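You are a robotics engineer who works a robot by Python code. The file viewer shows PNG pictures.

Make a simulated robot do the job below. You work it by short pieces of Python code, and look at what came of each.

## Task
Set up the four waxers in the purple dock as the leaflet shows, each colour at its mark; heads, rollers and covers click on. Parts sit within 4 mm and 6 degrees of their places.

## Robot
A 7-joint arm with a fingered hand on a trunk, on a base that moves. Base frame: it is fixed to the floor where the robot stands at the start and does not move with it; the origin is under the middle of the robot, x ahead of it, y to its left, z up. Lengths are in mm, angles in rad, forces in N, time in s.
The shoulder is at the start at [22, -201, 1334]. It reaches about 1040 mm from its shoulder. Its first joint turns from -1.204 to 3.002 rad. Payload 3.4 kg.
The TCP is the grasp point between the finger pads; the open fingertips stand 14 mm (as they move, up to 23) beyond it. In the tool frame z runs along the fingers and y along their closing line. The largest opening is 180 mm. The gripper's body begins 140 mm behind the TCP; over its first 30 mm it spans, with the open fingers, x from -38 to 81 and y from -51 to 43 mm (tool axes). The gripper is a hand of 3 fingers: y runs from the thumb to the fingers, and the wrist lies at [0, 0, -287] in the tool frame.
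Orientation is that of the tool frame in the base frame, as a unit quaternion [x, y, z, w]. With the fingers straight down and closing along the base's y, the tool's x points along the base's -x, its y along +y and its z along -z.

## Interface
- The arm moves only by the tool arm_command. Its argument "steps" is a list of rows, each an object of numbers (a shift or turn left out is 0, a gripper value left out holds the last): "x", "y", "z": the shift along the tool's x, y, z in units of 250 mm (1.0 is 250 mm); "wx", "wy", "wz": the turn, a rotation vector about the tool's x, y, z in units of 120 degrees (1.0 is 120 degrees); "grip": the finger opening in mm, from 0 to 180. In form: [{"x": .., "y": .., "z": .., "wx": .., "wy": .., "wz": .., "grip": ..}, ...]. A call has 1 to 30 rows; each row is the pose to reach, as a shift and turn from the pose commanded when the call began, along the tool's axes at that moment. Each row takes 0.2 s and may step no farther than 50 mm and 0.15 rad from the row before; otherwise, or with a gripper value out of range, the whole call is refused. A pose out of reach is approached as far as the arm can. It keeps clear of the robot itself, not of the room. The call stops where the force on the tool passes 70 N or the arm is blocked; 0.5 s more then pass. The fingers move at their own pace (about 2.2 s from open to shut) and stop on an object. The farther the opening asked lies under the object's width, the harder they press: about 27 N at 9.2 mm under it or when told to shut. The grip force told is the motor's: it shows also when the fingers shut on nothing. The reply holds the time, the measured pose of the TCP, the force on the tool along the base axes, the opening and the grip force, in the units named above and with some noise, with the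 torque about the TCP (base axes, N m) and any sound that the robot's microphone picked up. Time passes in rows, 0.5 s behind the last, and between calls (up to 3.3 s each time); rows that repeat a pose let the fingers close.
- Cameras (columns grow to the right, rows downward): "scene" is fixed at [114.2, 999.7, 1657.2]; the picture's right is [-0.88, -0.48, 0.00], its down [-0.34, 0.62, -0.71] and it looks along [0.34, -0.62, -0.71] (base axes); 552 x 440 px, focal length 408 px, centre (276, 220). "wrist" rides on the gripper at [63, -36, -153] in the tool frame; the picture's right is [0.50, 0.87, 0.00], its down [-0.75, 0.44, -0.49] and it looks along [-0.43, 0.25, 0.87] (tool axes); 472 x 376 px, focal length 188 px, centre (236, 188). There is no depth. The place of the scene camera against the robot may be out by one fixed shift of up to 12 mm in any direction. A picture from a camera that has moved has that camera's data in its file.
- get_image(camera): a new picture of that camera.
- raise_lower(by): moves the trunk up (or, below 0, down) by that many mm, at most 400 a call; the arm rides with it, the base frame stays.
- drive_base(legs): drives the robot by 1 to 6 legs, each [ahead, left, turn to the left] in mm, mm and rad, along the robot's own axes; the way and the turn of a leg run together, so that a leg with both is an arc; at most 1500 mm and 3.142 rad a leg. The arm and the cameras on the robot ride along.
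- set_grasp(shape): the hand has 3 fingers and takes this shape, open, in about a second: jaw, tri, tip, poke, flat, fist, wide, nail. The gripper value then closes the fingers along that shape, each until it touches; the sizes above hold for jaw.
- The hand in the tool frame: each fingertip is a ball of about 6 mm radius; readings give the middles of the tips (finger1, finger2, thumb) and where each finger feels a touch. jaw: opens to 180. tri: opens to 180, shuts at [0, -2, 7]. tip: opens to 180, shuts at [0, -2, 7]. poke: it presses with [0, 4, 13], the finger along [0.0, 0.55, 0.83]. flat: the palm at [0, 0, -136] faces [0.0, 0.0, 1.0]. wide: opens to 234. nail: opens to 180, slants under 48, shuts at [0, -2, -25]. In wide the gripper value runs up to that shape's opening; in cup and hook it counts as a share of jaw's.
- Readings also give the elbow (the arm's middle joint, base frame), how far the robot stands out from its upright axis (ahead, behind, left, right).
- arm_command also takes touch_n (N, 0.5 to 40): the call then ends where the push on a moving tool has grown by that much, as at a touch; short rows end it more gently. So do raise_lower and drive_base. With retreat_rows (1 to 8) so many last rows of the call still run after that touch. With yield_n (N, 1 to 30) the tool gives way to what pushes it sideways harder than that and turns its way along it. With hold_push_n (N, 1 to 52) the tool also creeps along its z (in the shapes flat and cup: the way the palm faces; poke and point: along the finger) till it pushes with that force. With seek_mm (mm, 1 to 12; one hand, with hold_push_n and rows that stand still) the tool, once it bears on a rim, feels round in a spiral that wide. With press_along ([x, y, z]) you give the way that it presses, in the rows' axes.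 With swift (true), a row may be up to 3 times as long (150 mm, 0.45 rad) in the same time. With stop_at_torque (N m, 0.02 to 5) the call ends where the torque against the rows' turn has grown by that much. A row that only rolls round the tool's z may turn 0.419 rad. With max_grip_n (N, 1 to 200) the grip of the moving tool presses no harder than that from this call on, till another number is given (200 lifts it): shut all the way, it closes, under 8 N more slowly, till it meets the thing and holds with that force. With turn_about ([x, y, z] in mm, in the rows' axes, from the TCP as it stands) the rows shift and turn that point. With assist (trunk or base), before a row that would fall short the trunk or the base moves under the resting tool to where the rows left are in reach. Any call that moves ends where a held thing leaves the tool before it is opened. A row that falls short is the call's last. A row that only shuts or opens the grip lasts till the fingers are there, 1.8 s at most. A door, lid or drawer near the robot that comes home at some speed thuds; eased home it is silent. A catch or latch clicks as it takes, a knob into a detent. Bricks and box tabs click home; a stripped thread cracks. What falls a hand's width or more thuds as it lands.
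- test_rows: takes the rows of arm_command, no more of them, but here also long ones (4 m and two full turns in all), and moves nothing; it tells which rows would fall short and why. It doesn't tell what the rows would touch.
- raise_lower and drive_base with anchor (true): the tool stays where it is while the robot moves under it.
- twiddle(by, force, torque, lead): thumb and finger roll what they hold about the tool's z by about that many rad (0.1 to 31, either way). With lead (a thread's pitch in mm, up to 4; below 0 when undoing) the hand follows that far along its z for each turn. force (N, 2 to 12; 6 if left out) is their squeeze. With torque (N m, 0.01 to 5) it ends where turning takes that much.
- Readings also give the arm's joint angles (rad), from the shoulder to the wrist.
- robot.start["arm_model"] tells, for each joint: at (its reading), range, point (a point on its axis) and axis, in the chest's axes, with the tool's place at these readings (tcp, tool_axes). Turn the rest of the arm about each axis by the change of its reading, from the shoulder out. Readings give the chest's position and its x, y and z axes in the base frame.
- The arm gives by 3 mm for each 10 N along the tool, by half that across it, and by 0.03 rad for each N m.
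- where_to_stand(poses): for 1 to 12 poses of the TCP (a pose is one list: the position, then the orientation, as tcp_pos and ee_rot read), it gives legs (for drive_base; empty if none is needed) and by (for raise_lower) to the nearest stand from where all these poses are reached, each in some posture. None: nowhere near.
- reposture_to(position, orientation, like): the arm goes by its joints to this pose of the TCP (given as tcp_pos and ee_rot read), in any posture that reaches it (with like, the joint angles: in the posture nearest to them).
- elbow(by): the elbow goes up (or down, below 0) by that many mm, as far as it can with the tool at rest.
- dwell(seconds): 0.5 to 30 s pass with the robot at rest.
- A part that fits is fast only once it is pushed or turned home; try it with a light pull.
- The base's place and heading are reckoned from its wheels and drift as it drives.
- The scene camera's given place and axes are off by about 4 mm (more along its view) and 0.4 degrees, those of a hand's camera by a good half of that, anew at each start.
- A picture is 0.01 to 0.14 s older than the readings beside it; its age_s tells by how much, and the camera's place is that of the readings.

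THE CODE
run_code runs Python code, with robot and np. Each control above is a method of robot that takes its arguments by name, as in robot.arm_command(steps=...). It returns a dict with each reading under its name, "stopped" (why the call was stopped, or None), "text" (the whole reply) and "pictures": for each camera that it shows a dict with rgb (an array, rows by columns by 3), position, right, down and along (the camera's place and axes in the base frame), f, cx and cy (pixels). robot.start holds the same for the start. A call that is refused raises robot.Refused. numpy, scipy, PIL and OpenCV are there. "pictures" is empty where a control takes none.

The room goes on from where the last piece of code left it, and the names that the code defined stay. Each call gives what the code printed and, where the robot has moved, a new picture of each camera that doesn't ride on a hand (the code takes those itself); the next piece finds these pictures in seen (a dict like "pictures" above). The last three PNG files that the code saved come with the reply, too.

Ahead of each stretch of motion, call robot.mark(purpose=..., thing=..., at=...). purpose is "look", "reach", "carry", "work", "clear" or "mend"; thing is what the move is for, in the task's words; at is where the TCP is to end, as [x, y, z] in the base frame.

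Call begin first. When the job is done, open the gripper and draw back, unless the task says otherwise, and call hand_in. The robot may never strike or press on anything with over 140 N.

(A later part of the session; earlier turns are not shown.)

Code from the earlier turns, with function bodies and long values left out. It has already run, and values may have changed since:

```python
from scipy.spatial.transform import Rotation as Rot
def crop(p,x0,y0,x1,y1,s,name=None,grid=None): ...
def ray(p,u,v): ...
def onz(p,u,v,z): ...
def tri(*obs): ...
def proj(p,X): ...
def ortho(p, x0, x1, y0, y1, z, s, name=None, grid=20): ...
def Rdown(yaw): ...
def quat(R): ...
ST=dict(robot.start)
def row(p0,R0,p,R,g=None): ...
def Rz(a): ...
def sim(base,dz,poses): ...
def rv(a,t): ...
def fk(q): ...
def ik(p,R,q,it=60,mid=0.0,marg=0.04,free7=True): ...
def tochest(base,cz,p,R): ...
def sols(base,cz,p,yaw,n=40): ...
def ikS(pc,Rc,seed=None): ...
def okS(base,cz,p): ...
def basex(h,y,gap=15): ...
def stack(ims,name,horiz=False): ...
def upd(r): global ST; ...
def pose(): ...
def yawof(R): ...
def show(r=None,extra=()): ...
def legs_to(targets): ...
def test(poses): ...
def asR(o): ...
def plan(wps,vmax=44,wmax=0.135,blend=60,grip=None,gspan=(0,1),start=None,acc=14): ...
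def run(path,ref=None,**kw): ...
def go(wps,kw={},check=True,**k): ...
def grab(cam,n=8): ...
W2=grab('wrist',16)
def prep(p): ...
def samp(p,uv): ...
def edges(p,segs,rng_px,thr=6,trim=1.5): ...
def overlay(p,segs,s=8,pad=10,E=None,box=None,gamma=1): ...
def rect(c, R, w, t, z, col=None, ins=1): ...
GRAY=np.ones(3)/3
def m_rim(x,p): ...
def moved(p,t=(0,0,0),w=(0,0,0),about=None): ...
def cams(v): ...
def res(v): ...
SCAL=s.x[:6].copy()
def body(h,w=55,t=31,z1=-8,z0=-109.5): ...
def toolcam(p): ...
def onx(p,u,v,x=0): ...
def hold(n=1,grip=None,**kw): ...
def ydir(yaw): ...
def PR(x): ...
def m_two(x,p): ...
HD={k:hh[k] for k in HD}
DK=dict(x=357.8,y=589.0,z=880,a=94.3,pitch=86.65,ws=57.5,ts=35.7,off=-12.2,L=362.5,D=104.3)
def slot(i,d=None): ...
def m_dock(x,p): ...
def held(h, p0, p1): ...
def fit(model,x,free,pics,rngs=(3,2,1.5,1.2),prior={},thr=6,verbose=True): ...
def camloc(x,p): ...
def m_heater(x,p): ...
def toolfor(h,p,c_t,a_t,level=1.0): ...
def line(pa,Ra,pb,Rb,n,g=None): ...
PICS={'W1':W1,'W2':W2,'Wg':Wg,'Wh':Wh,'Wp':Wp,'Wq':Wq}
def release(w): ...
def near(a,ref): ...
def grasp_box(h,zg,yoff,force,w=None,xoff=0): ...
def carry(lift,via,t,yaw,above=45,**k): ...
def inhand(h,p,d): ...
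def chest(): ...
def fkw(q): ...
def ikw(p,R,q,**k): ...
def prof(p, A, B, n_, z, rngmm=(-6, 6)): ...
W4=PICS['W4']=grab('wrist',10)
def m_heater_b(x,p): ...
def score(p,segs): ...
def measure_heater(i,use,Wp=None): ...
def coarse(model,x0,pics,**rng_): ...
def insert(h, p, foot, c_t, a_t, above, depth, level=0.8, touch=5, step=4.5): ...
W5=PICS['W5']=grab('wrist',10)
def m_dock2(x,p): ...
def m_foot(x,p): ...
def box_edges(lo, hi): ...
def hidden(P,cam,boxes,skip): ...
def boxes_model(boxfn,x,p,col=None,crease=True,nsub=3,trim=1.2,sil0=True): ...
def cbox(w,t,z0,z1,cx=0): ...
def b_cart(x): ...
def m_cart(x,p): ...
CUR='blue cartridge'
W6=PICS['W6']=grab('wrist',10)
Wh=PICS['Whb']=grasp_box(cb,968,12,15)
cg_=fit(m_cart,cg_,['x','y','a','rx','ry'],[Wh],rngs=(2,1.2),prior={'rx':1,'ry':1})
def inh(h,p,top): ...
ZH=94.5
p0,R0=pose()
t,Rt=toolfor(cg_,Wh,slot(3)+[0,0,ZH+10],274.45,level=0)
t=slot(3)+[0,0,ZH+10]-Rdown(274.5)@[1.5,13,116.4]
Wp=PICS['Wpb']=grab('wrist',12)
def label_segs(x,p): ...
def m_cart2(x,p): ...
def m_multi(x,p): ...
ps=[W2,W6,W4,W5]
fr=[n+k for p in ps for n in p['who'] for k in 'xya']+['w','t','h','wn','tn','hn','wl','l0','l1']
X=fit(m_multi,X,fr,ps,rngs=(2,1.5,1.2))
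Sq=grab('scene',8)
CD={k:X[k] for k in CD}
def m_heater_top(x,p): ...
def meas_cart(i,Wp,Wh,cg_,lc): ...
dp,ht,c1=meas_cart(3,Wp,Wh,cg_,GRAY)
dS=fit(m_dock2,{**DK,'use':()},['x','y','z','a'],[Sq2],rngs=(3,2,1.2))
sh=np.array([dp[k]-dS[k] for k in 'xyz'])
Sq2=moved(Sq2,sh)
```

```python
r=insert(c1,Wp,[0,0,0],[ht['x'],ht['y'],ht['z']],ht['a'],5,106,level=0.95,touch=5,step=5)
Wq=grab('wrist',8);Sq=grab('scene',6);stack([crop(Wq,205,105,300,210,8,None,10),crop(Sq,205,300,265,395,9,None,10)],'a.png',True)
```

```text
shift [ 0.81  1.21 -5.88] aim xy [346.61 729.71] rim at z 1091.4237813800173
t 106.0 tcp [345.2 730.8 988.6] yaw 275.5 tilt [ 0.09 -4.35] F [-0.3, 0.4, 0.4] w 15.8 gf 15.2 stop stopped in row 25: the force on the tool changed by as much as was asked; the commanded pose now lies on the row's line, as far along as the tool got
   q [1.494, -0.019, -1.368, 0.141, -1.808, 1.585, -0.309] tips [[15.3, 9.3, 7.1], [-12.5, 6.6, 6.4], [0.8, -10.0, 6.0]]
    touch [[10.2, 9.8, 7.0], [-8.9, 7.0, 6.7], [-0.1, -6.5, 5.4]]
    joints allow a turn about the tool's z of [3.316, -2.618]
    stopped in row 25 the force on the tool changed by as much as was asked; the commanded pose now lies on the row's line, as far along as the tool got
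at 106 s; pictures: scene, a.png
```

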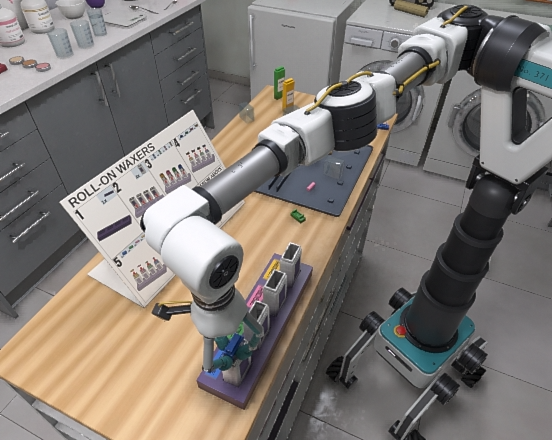

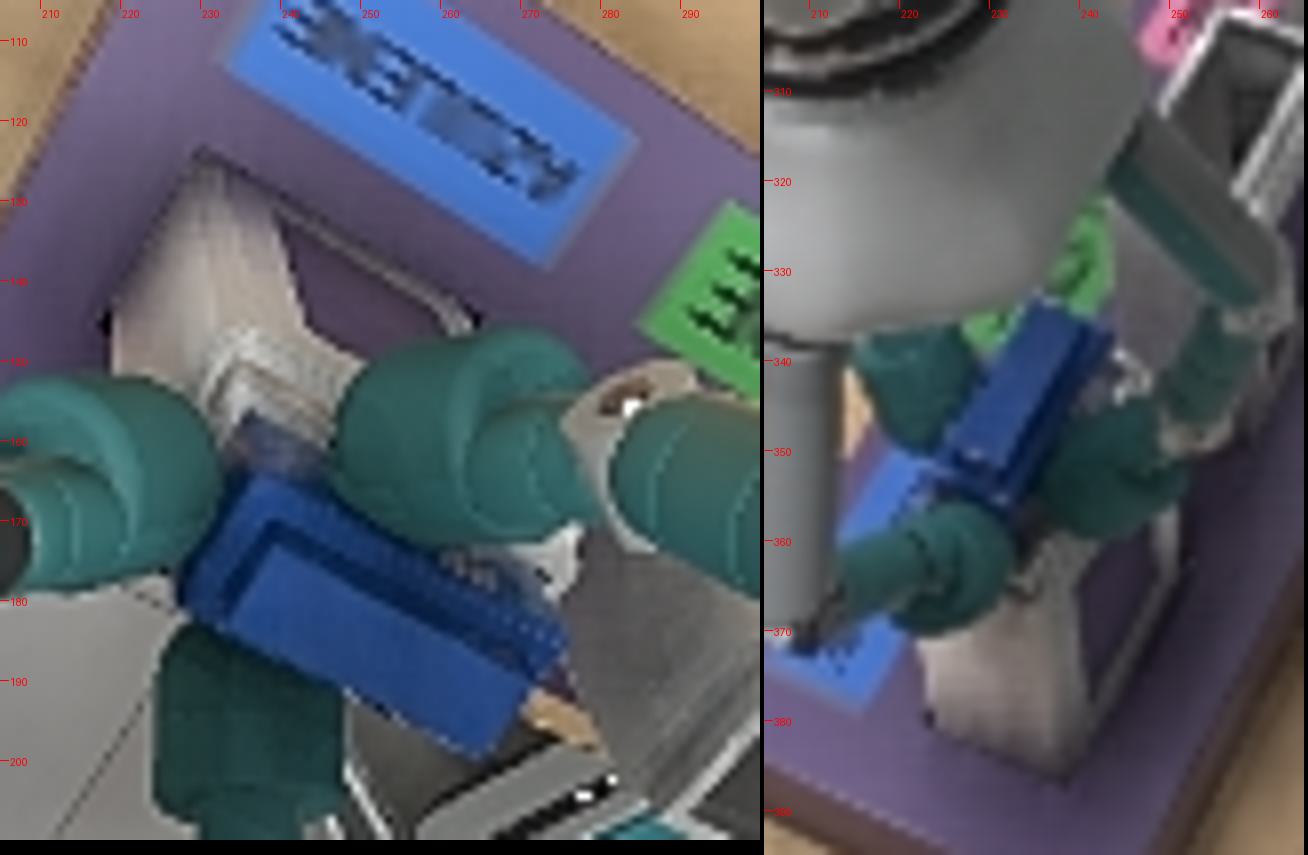

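```python
show(release(42))
Wr=grab('wrist',8);Sr=grab('scene',6);stack([crop(Wr,205,105,300,210,8,None,10),crop(Sr,205,300,265,395,9,None,10)],'a.png',True)
TG={'Cg':(845,-340,968),'Cy':(766,-265,968),'Cp':(545,-30,970),'hy':(512,-100,866),'hp':(662,-125,866),'hg':(457,237,864),'hb':(399,-336,864),'ry':(524,-379,864),'rp':(488,100,866),'rg':(728,131,864),'rb':(623,52,866),
'K1':(545,490,900),'K2':(452,0,900),'K3':(712,-198,900),'K4':(860,-115,900),'S0':(367,470,1100),'S1':(360,556,1100),'S2':(353,643,1100),'S3':(346,728,1100)}
def okS2(b,p,cz=1331):
    q,e,P=ikS(*tochest(b,cz,p,Rdown(94)))
    return e<1 and q[0]>0.5 and q[2]<-0.5 and q[3]>0.5 and q[1]<2.47,q
for h in (56,60,64,68):
    for y in (20,-10,-40):
        b=(basex(h,y,8),y,h)
        print(h,y,round(b[0]),'not:',' '.join(n for n,p in TG.items() if not(okS2(b,p)[0] and (n[0]=='S' or okS2(b,np.array(p)+[0,0,90])[0]))))
```

```text
t 107.6 tcp [347.4 731.  987.2] yaw 275.5 tilt [ 0.21 -4.35] F [0.3, 0.2, -0.4] w 41.6 gf 0.0 stop None
   q [1.496, -0.026, -1.368, 0.124, -1.808, 1.583, -0.318] tips [[24.4, 13.9, 8.7], [-23.3, 13.2, 7.3], [-0.6, -27.2, 6.6]]
    mean force [-0.3, 0.16, 0.17]
    joints allow a turn about the tool's z of [3.316, -2.618]
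56 20 -10 not: Cg hb S2 S3
56 -10 -7 not: hb ry S2 S3
56 -40 -5 not: hb ry K1 S2 S3
60 20 -5 not: Cg hb ry S2 S3
60 -10 -3 not: hb S2 S3
60 -40 0 not: hb ry K1 S2 S3
64 20 1 not: Cg hb ry S3
64 -10 3 not: hb ry S2 S3
64 -40 6 not: hb ry S2 S3
68 20 9 not: hy hb ry S3
68 -10 11 not: hb ry S2 S3
68 -40 14 not: hb ry S2 S3
at 108 s; pictures: scene, a.png
```

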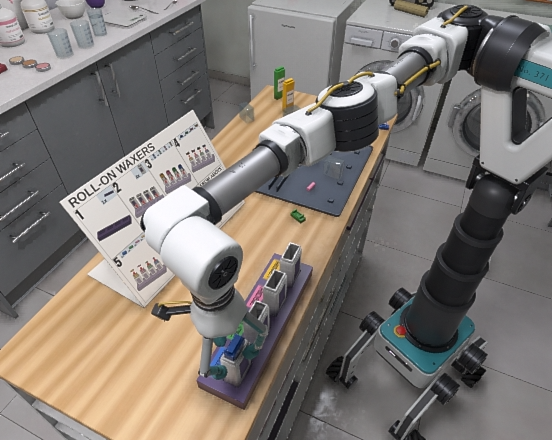

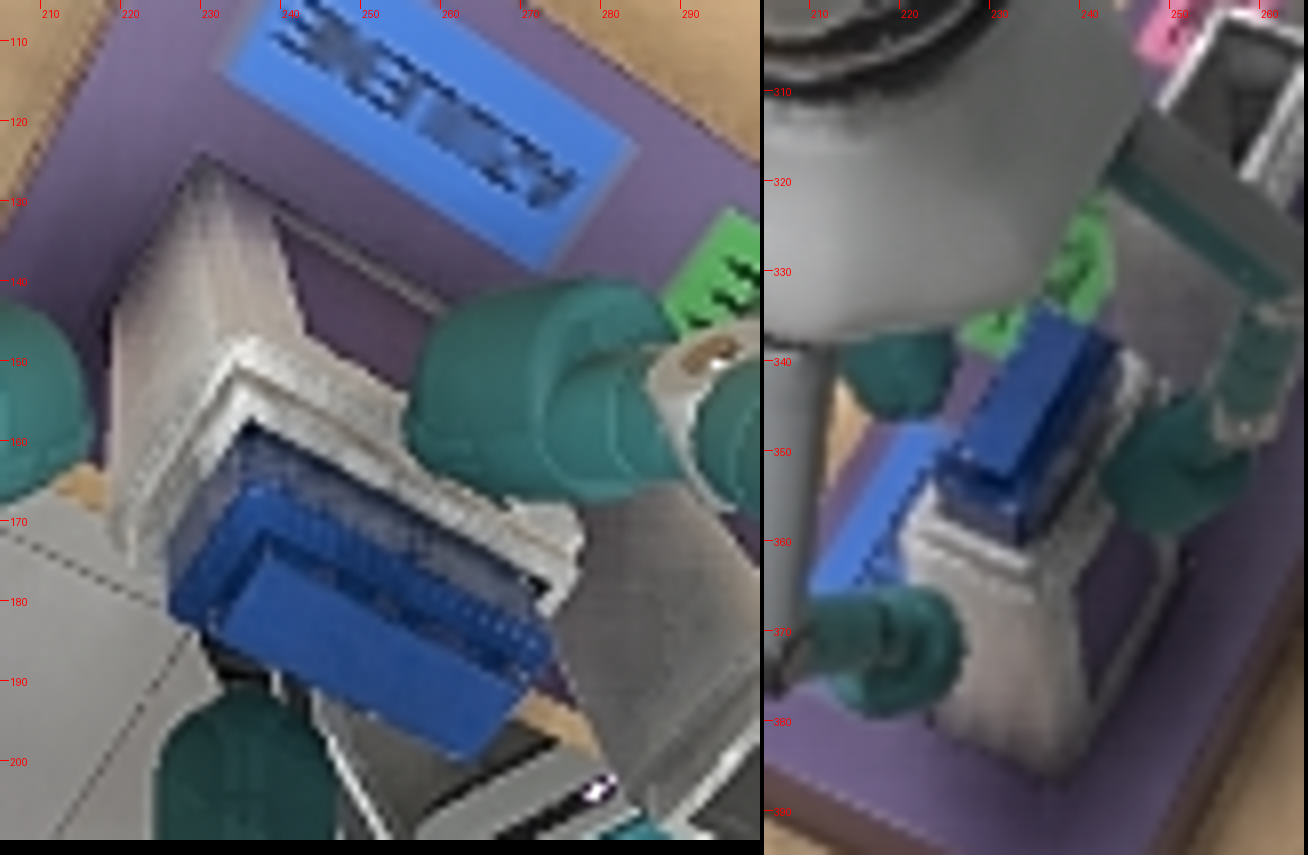

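```python
def pre_drive(B,p,yaw):
    # pose, now, that becomes (p,yaw) when the base has gone to B
    x,y,h=ST['robot x, y, heading'];dh=np.degrees(h)-B[2]
    q=Rz(dh)@(np.array(p,float)-[B[0],B[1],0])+[x,y,0];return q,yaw+dh
def drive(B,via=(),**k):
    r=upd(robot.drive_base(legs=legs_to(list(via)+[B]),**k));show(r,('robot x, y, heading',));return r
Bst=(9,10,67)
for n in ('Cg','S2'):print(n,okS2(Bst,TG[n]))
yaw=251.3;g=np.array([843.,-346,965])-12*ydir(yaw)
q,qy=pre_drive(Bst,g+[0,0,55],yaw);print(q,qy)
p0,R0=pose()
CUR='green cartridge';robot.mark(purpose='reach',thing=CUR,at=g.tolist())
go([(p0+[0,-6,70],R0,40),((590,230,1060),262,140),(q+[-15,40,25],qy,45),(q,qy)],vmax=48,wmax=.14,acc=16)
drive(Bst)
W7=PICS['W7']=grab('wrist',10);crop(W7,0,0,472,376,3,'a.png',20)
def find_cart(p,x,y,a,z,lc,rg=8):
    c=coarse(m_cart2,{**CD,'x':x,'y':y,'z':z,'a':a,'lc':lc},[p],x=(rg,1.3),y=(rg,1.3))
    c=fit(m_cart2,c,['x','y','a'],[p],rngs=(1.5,1.2));overlay(p,m_cart2(c,p),10,E=c['_E'][0]).save('b.png');return c
cg=find_cart(W7,843,-346,71.3,850,np.array([0,0,1.]))
```

```text
Cg (np.True_, array([ 1.71,  1.97, -1.91,  0.59, -1.43,  1.41,  1.29]))
S2 (np.True_, array([ 1.62,  0.19, -1.5 ,  0.6 , -1.6 ,  1.66, -3.2 ]))
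[ 853.54 -240.82 1020.  ] 253.16952697472496
t 114.3 tcp [ 856.6 -242.8 1019.2] yaw 253.6 tilt [0.49 0.16] F [-0.3, 1.2, -0.1] w 41.6 gf 0.0 stop None
   q [1.457, 2.004, -1.693, 0.695, -1.36, 1.449, -1.403] tips [[24.4, 13.9, 8.7], [-23.3, 13.2, 7.3], [-0.6, -27.2, 6.6]]
    joints allow a turn about the tool's z of [4.363, -1.571]
t 116.0 tcp [ 847.  -336.3 1019.2] yaw 251.5 tilt [0.26 0.19] F [0.0, -0.4, -0.3] w 41.6 gf 0.0 stop None
   q [1.457, 2.004, -1.693, 0.696, -1.36, 1.45, -1.401] tips [[24.4, 13.9, 8.7], [-23.3, 13.2, 7.3], [-0.6, -27.2, 6.6]]
    robot x, y, heading [7.3, 4.0, 1.163]
{'x': 842.71, 'y': -348.68, 'a': 72.34} n [159] med res 0.15
at 116 s; pictures: scene, a.png, b.png
```

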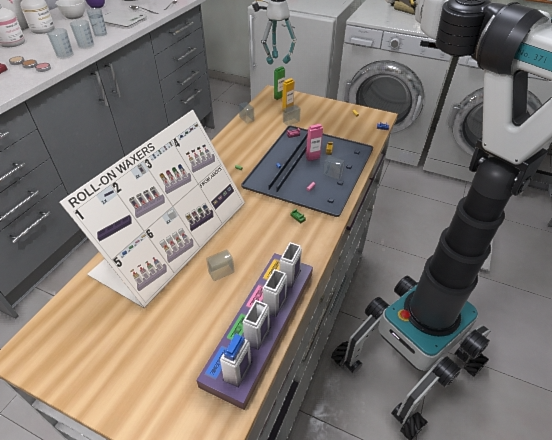

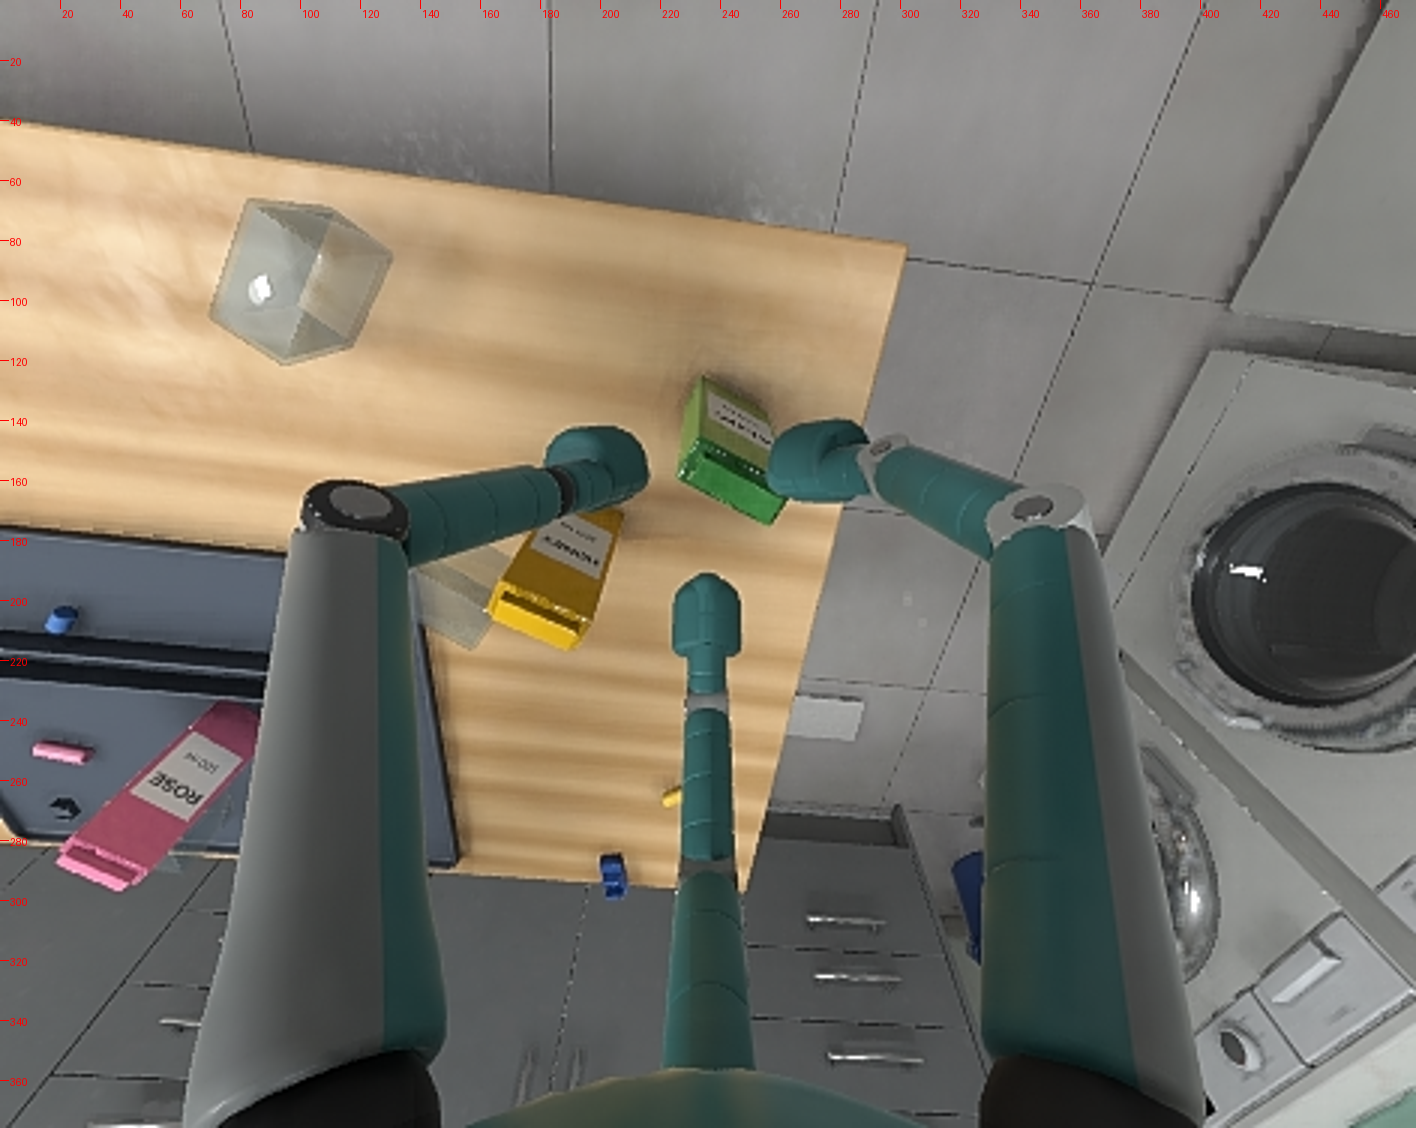

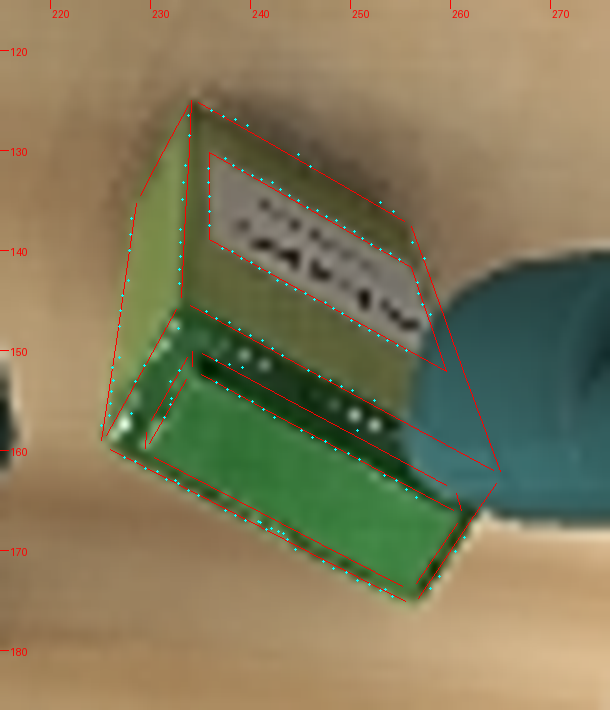

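```python
def pick_carry_cart(c,i,z0,via,force=10,yoff=13):
    global Wh,cg_,Wp,dp,ht,c1
    Wh=grasp_box(c,z0+116.5,yoff,force)
    cg_=coarse(m_cart2,{**c,'rx':0,'ry':0},[Wh],x=(3,1),y=(3,1))
    cg_=fit(m_cart2,cg_,['x','y','a','rx','ry'],[Wh],rngs=(1.5,1.2),prior={'rx':1,'ry':1});inh(cg_,Wh,116)
    f=Wh['R'].T@(PR(cg_)[0]-Wh['tcp'])
    t=slot(i)+[0,0,ZH+10]-Rdown(274.5)@[f[0],f[1]-1.5,f[2]]
    robot.mark(purpose='carry',thing=CUR,at=[t[0],t[1],990])
    p0,R0=pose()
    go([(np.r_[p0[:2],1125],R0,50)]+via+[(t+[0,0,26],274.5,26),(t,274.5)],vmax=48,wmax=.14,acc=17)
    Wp=grab('wrist',12)
    dp,ht,c1=meas_cart(i,Wp,Wh,cg_,c['lc'])
DK.update(y=583.5,z=882)
pick_carry_cart(cg,2,850,[((580,200,1130),265,150)])
PICS['Wpg']=Wp
```

```text
t 117.5 tcp [ 847.7 -336.   967.9] yaw 252.3 tilt [-0.15 -0.21] F [0.1, 0.1, -0.1] w 41.6 gf 0.1 stop None
   q [1.576, 1.972, -1.895, 0.656, -1.316, 1.37, -1.435] tips [[24.4, 13.9, 8.7], [-23.3, 13.2, 7.3], [-0.6, -27.2, 6.6]]
    joints allow a turn about the tool's z of [4.538, -1.396]
t 119.2 tcp [ 848.  -336.3  967.9] yaw 252.3 tilt [-0.15 -0.21] F [-0.1, -0.3, -0.3] w 17.4 gf 10.0 stop None
   q [1.578, 1.972, -1.897, 0.654, -1.314, 1.368, -1.436] tips [[13.3, 6.0, 7.4], [-14.7, 7.7, 7.4], [-1.1, -10.8, 5.8]]
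    mean force [-0.09, -0.04, 0.1]
    touch [[9.7, 5.6, 6.6], [-11.2, 7.9, 6.7], [-0.7, -6.7, 6.3]]
    joints allow a turn about the tool's z of [4.538, -1.396]
{'x': 841.51, 'y': -348.62, 'a': 73.52, 'rx': -0.49, 'ry': -1.36} n [164] med res 0.24
foot [ -2.28  13.21 117.96] top [-3.37 16.47  2.01] world foot [ 841.51 -348.62  850.  ]
t 126.4 tcp [ 354.7  638.3 1103.1] yaw 274.4 tilt [ 0.23 -0.11] F [-0.2, 0.3, -1.1] w 15.8 gf 9.7 stop None
   q [1.592, 0.209, -1.361, 0.658, -1.738, 1.712, -0.04] tips [[11.6, 6.4, 6.9], [-14.6, 9.0, 7.6], [-0.5, -9.7, 5.8]]
    touch [[9.1, 7.1, 7.1], [-12.0, 8.8, 7.6], [-0.7, -6.7, 5.4]]
    joints allow a turn about the tool's z of [2.967, -2.793]
{'x': 357.48, 'y': 585.06, 'z': 882.63, 'a': 94.35} n [589] med res 0.09
{'x': 354.97, 'y': 628.4, 'z': 977.12, 'a': 94.95} n [96] med res 0.11
{'x': 351.54, 'y': 630.25, 'a': 95.89, 'rx': 0.41, 'ry': -4.39} n [175] med res 0.19
foot [ -4.23   7.53 117.94] top [-2.71 16.63  2.31] world foot [351.54 630.25 985.16]
slot [354.19 628.26 882.63] heater [np.float64(354.97), np.float64(628.4), np.float64(977.12), np.float64(94.95)]
at 126 s; pictures: scene, a.png
```

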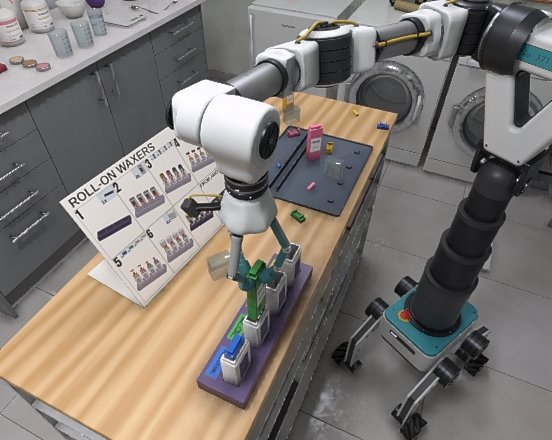

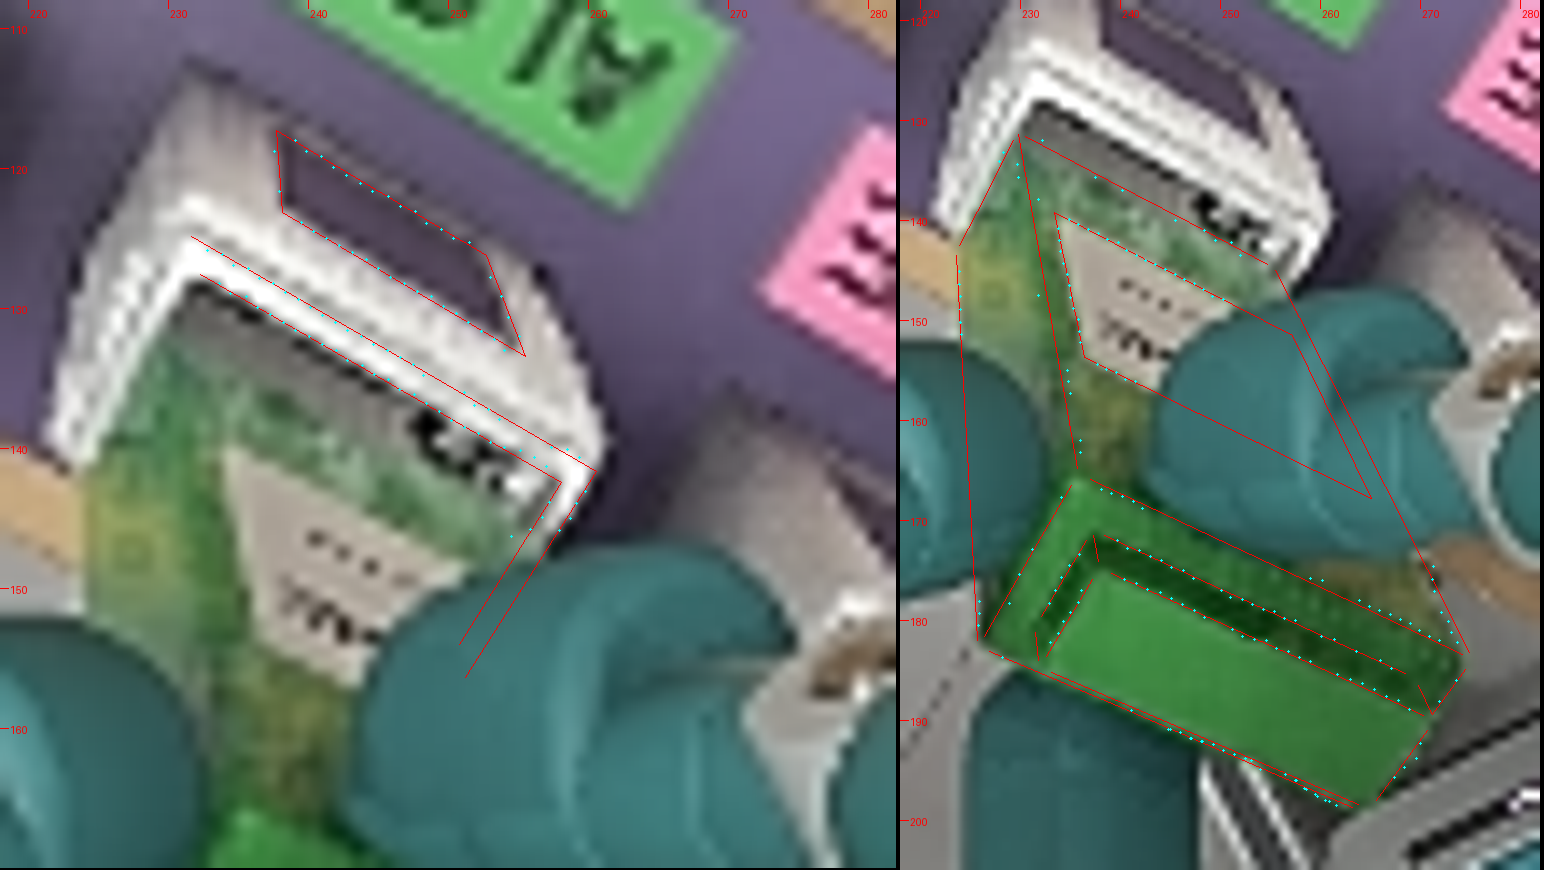

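```python
def insert(h,p,foot,c_t,a_t,above,depth,level=0.8,touch=5,step=4.5,dry=False):
    c,R=PR(h)
    if abs((a_t-h['a']+180)%360-180)>90:a_t+=180
    Rt=Rz(a_t)@Rot.from_rotvec((1-level)*np.radians([h.get('rx',0),h.get('ry',0),0])).as_matrix()
    D=Rt@R.T;f=c+R@np.array(foot,float)
    pa=np.array(c_t)+[0,0,above]+D@(p['tcp']-f);Ra=D@p['R'];p0,R0=pose()
    n=int(np.ceil((depth+above)/step))
    path=line(p0,R0,pa,Ra,2)+line(pa,Ra,pa-[0,0,depth+above],Ra,n)
    t=robot.test_rows(steps=[row(p0,R0,a,b) for a,b,_ in path])['text'];assert t.startswith('every'),t
    print('shift',pa-p0,'aim xy',pa[:2],'rim at z',pa[2]-above)
    if dry:return
    r=run(path,touch_n=touch);show(r);return r
r=insert(c1,Wp,[0,0,0],[ht['x']-.2,ht['y'],ht['z']],(ht['a']+dp['a'])/2,5,107,level=0.95,touch=5,step=5)
```

```text
shift [ 1.93  6.54 -3.88] aim xy [356.63 644.84] rim at z 1094.2158946329187
t 132.5 tcp [355.  644.2 989. ] yaw 273.2 tilt [ 0.92 -4.1 ] F [0.3, 0.2, 1.4] w 15.4 gf 9.7 stop stopped in row 25: the force on the tool changed by as much as was asked; the commanded pose now lies on the row's line, as far along as the tool got
   q [1.47, 0.08, -1.412, 0.4, -1.775, 1.597, -0.143] tips [[11.6, 6.4, 6.9], [-14.6, 9.0, 7.6], [-0.5, -9.7, 5.8]]
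    touch [[8.3, 6.3, 8.6], [-11.9, 9.4, 6.9], [-0.6, -6.5, 7.3]]
    joints allow a turn about the tool's z of [3.142, -2.793]
    stopped in row 25 the force on the tool changed by as much as was asked; the commanded pose now lies on the row's line, as far along as the tool got
at 132 s; pictures: scene
```

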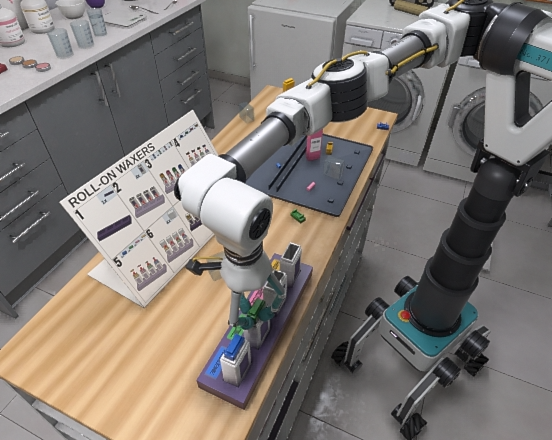

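```python
show(release(38))
PICS['Wrg']=grab('wrist',8)
yaw=251.8;g=np.array([764.,-275,966])-10.5*ydir(yaw)
p0,R0=pose()
CUR='yellow cartridge';robot.mark(purpose='reach',thing=CUR,at=g.tolist())
go([(p0+[0,-5,70],R0,40),((590,200,1060),262,140),(g+[0,0,90],yaw,36),(g+[0,0,52],yaw)],vmax=48,wmax=.14,acc=16,grip=42,gspan=(.4,1))
W8=PICS['W8']=grab('wrist',10);crop(W8,0,0,472,376,3,'a.png',20)
cy=find_cart(W8,764,-275,71.8,850,np.array([0,0,1.]))
```

```text
t 133.9 tcp [356.8 643.  987.6] yaw 273.2 tilt [ 0.8 -4.1] F [-0.7, -0.7, -0.2] w 39.5 gf 0.0 stop None
   q [1.466, 0.082, -1.412, 0.401, -1.775, 1.595, -0.143] tips [[22.1, 14.0, 6.5], [-22.2, 12.9, 6.9], [-0.8, -25.0, 6.9]]
    mean force [-0.05, 0.24, 1.38]
    joints allow a turn about the tool's z of [3.142, -2.793]
t 140.3 tcp [ 765.1 -263.8 1019.1] yaw 252.1 tilt [ 0.1  -0.13] F [-0.4, -0.4, 0.2] w 43.7 gf 0.0 stop None
   q [1.436, 2.217, -1.646, 1.271, -1.44, 1.412, -1.049] tips [[23.6, 14.2, 6.6], [-24.5, 14.0, 7.2], [0.2, -28.5, 6.2]]
    joints allow a turn about the tool's z of [5.411, -1.92]
{'x': 763.19, 'y': -276.74, 'a': 72.16} n [156] med res 0.22
at 140 s; pictures: scene, a.png, b.png
```

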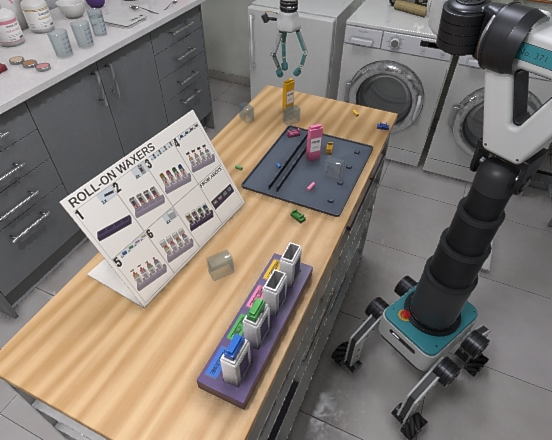

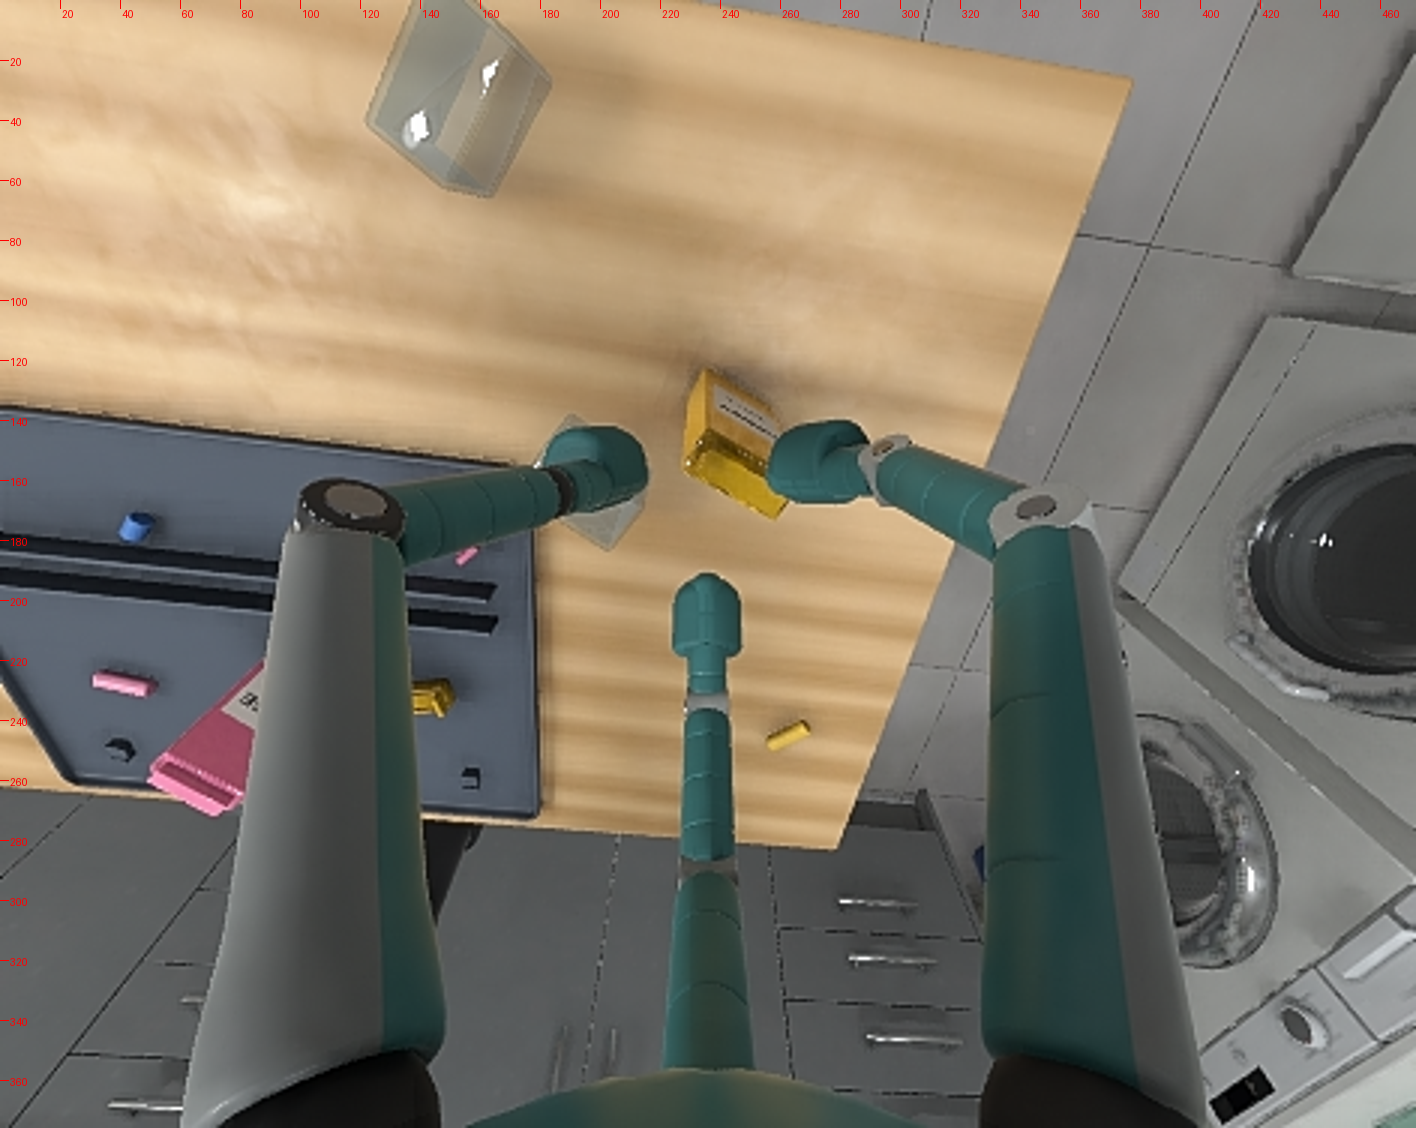

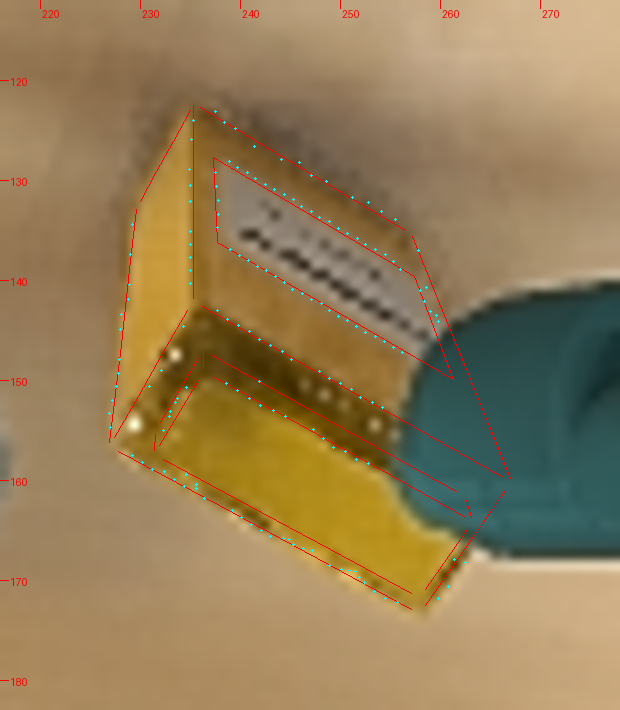

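```python
DK.update(x=357.5,y=585.8,z=883,a=94.4)
pick_carry_cart(cy,0,850,[((570,120,1130),265,150)],force=12,yoff=11)
PICS['Wpy']=Wp
```

```text
t 141.7 tcp [ 769.3 -265.1  966.2] yaw 252.1 tilt [-0.02 -0.11] F [-0.5, 0.6, 0.1] w 43.7 gf 0.1 stop None
   q [1.484, 2.185, -1.775, 1.23, -1.429, 1.319, -1.065] tips [[23.6, 14.2, 6.6], [-24.5, 14.0, 7.2], [0.2, -28.5, 6.2]]
    joints allow a turn about the tool's z of [4.189, -1.92]
t 143.5 tcp [ 770.3 -264.7  966.3] yaw 252.1 tilt [ 0.1  -0.13] F [-0.4, 0.3, 0.4] w 12.4 gf 1.7 stop None
   q [1.484, 2.185, -1.775, 1.232, -1.429, 1.319, -1.065] tips [[16.9, 9.9, 7.1], [-16.0, 8.5, 6.4], [-0.2, -6.0, 7.0]]
    mean force [0.18, 0.14, -0.01]
    joints allow a turn about the tool's z of [4.189, -1.92]
{'x': 763.15, 'y': -281.38, 'a': 74.57, 'rx': -0.14, 'ry': 0.22} n [160] med res 0.31
foot [ -1.93  17.88 116.33] top [-1.98 17.64  0.33] world foot [ 763.15 -281.38  850.  ]
t 149.5 tcp [ 370.1  472.  1105.4] yaw 274.6 tilt [-0.25  0.56] F [-0.2, -0.5, 0.2] w 9.8 gf 11.7 stop None
   q [1.518, 0.682, -1.316, 1.482, -1.642, 1.775, 0.304] tips [[13.6, 7.7, 5.6], [-13.6, 6.9, 7.9], [0.6, -1.3, 5.6]]
    touch [[10.3, 7.5, 5.3], [-9.3, 7.3, 7.2], [0.5, 2.3, 6.4]]
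    joints allow a turn about the tool's z of [2.618, -3.142]
{'x': 358.24, 'y': 585.01, 'z': 882.69, 'a': 94.31} n [616] med res 0.10
{'x': 368.68, 'y': 455.91, 'z': 977.18, 'a': 94.8} n [88] med res 0.12
{'x': 371.88, 'y': 449.38, 'a': 99.06, 'rx': -0.88, 'ry': -1.83} n [153] med res 0.21
foot [  0.39  23.87 116.26] top [-1.52 26.51  0.3 ] world foot [371.88 449.38 988.91]
slot [368.02 455.41 882.69] heater [np.float64(368.68), np.float64(455.91), np.float64(977.18), np.float64(94.8)]
at 150 s; pictures: scene, a.png
```

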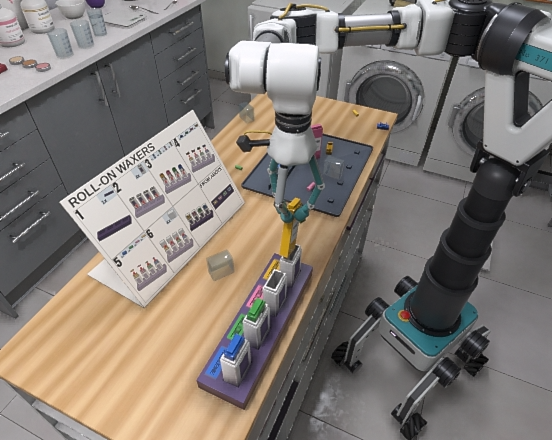

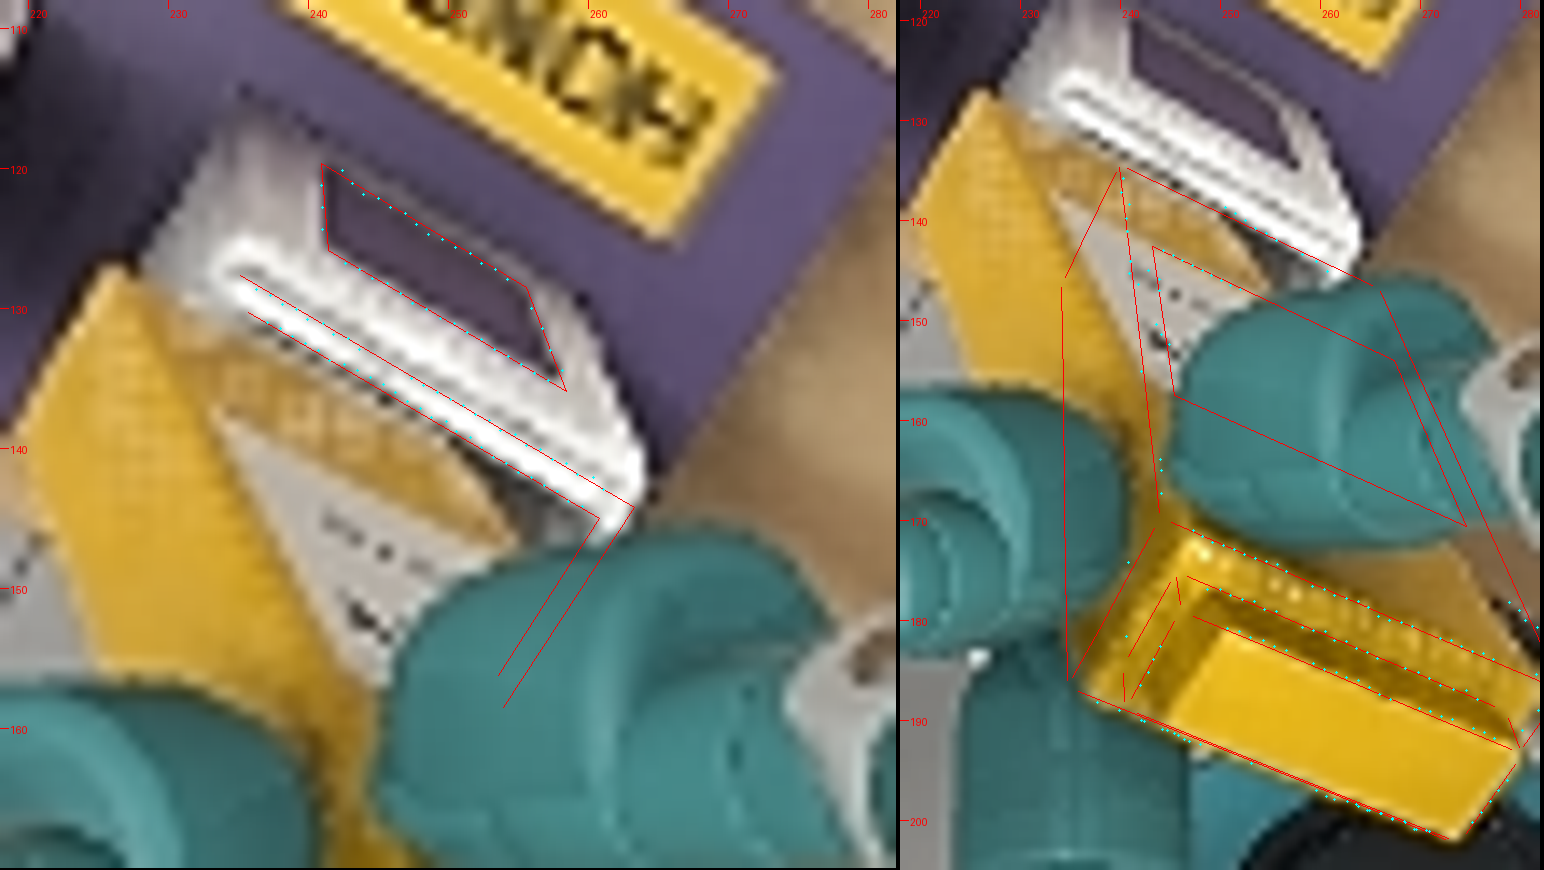

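```python
def from_top(c,top,ry,rx,a):
    y=dict(c);y.update(a=a,rx=rx,ry=ry);R=PR(y)[1];f=top-R@[0,0,116];y.update(x=f[0],y=f[1],z=f[2]);return y
def search_cart(c,p,rys):
    top=PR(c)[0]+PR(c)[1]@[0,0,116];best=None
    for ry in rys:
      for da in (-4,-2,0,2):
        for dy in (-2,0,2):
          for dz in (0,3):
            y=from_top(c,top+[0,dy,dz],ry,0,c['a']+da);s=score(p,m_cart2(y,p))
            if best is None or s>best[0]:best=(s,y)
    return best[1]
c2=search_cart(c1,Wp,np.arange(-16,-5,1.))
c2=coarse(m_cart2,c2,[Wp],x=(2,1),y=(2,1),rx=(1,1))
c2=fit(m_cart2,c2,['x','y','z','a','rx','ry'],[Wp],rngs=(2,1.5,1.2),prior={'z':1});inh(c2,Wp,116)
Sq=grab('scene',8);Sq2=moved(Sq,SCAL[:3],SCAL[3:]);Sq2=moved(Sq2,np.array([dp[k]-dS[k] for k in 'xyz']))
stack([overlay(Wp,m_cart2(c2,Wp),10,E=c2['_E'][0],box=(212,118,292,208)),overlay(Sq2,m_cart2(c2,Sq2)+m_heater(ht,Sq2),11,box=(270,195,315,285))],'a.png',True)
insert(c2,Wp,[0,0,0],[ht['x']-.2,ht['y'],ht['z']],(ht['a']+dp['a'])/2,5,104,level=0.95,dry=True)
```

```text
{'x': 369.13, 'y': 473.73, 'z': 993.63, 'a': 93.25, 'rx': 0.25, 'ry': -14.26} n [195] med res 0.19
foot [ -0.42  -0.67 111.79] top [-1.   26.77 -0.92] world foot [369.13 473.73 993.63]
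shift [ -3.15   8.32 -14.14] aim xy [366.95 480.32] rim at z 1086.2614416392455
at 150 s; pictures: scene, a.png
```

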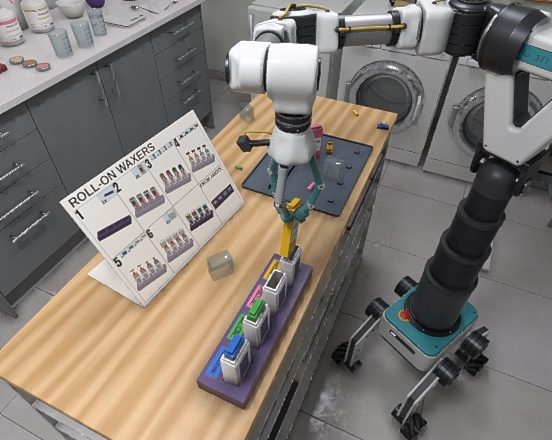

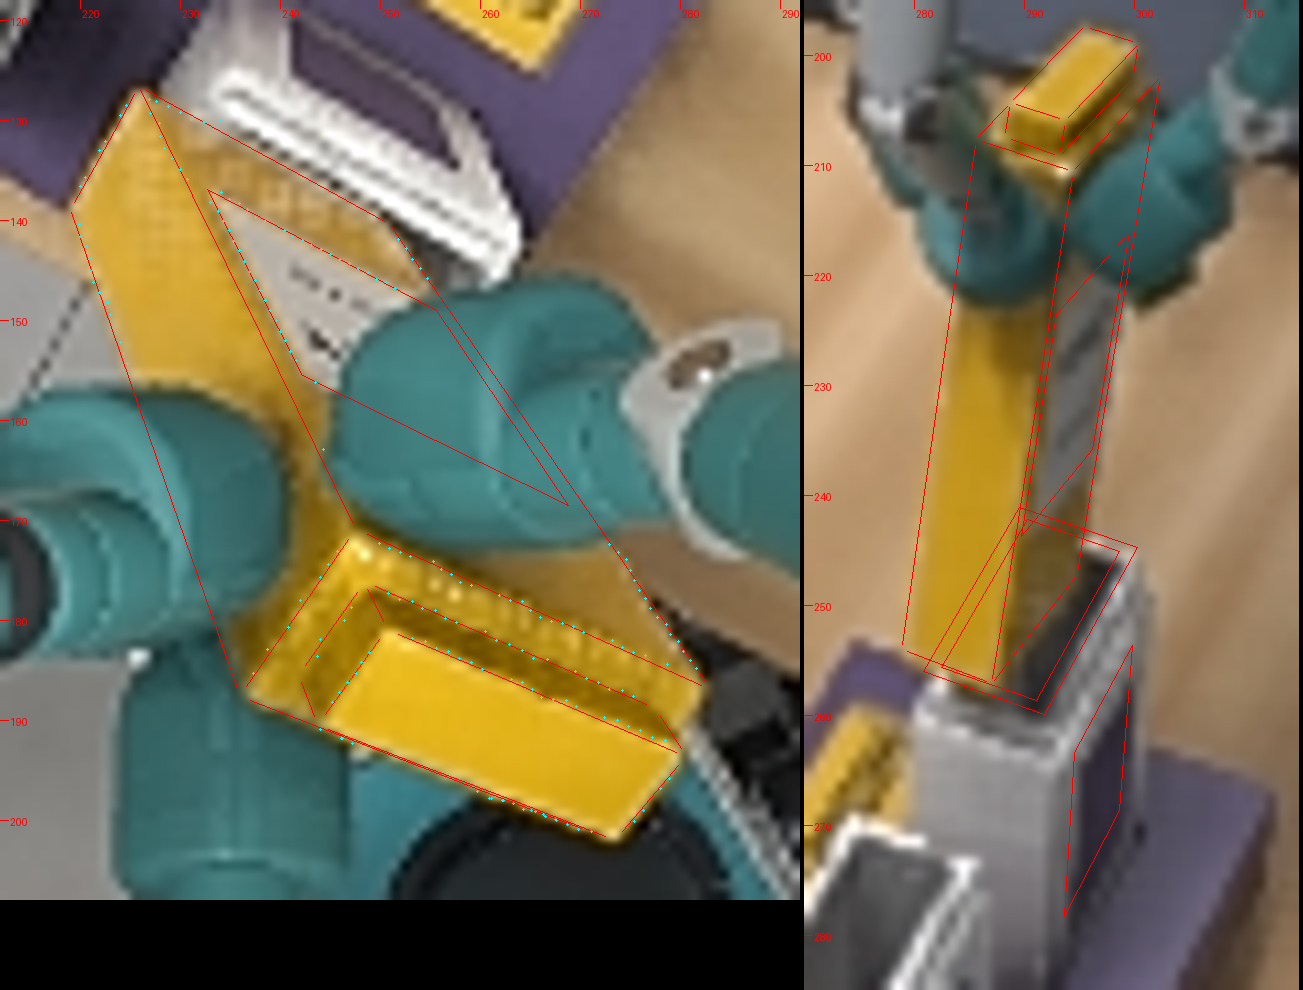

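```python
c,R=PR(c2);a_t=(ht['a']+dp['a'])/2
Rt=Rz(a_t)@Rot.from_rotvec(np.radians([0,-1.0,0])).as_matrix();D=Rt@R.T
pa=np.array([ht['x']-.2,ht['y'],ht['z']+8])+D@(Wp['tcp']-c);Ra=D@Wp['R'];p0,R0=pose()
r=run(line(p0,R0,pa,Ra,4));show(r)
Wp1=Wp;Wp=grab('wrist',12)
dp,ht,c1=meas_cart(0,Wp,Wp1,c2,c2['lc'])
```

```text
t 150.9 tcp [ 366.1  480.4 1096.3] yaw 275.8 tilt [  1.1  -12.72] F [0.6, -1.1, -1.8] w 9.0 gf 12.1 stop None
   q [1.611, 0.513, -1.504, 1.199, -1.532, 1.88, 0.194] tips [[13.6, 7.7, 5.6], [-13.6, 6.9, 7.9], [0.0, -1.0, 6.7]]
    touch [[11.6, 8.6, 6.0], [-8.2, 7.0, 7.2], [0.4, 1.7, 7.5]]
    joints allow a turn about the tool's z of [2.793, -3.142]
{'x': 357.96, 'y': 584.01, 'z': 882.02, 'a': 94.33} n [563] med res 0.10
{'x': 368.5, 'y': 455.46, 'z': 976.5, 'a': 95.16} n [101] med res 0.14
{'x': 367.98, 'y': 456.95, 'a': 94.09, 'rx': 0.28, 'ry': -1.44} n [207] med res 0.20
foot [ -0.12  -1.38 111.62] top [-0.01 27.32 -0.77] world foot [367.98 456.95 987.17]
slot [367.77 454.41 882.02] heater [np.float64(368.5), np.float64(455.46), np.float64(976.5), np.float64(95.16)]
at 151 s; pictures: scene, a.png
```

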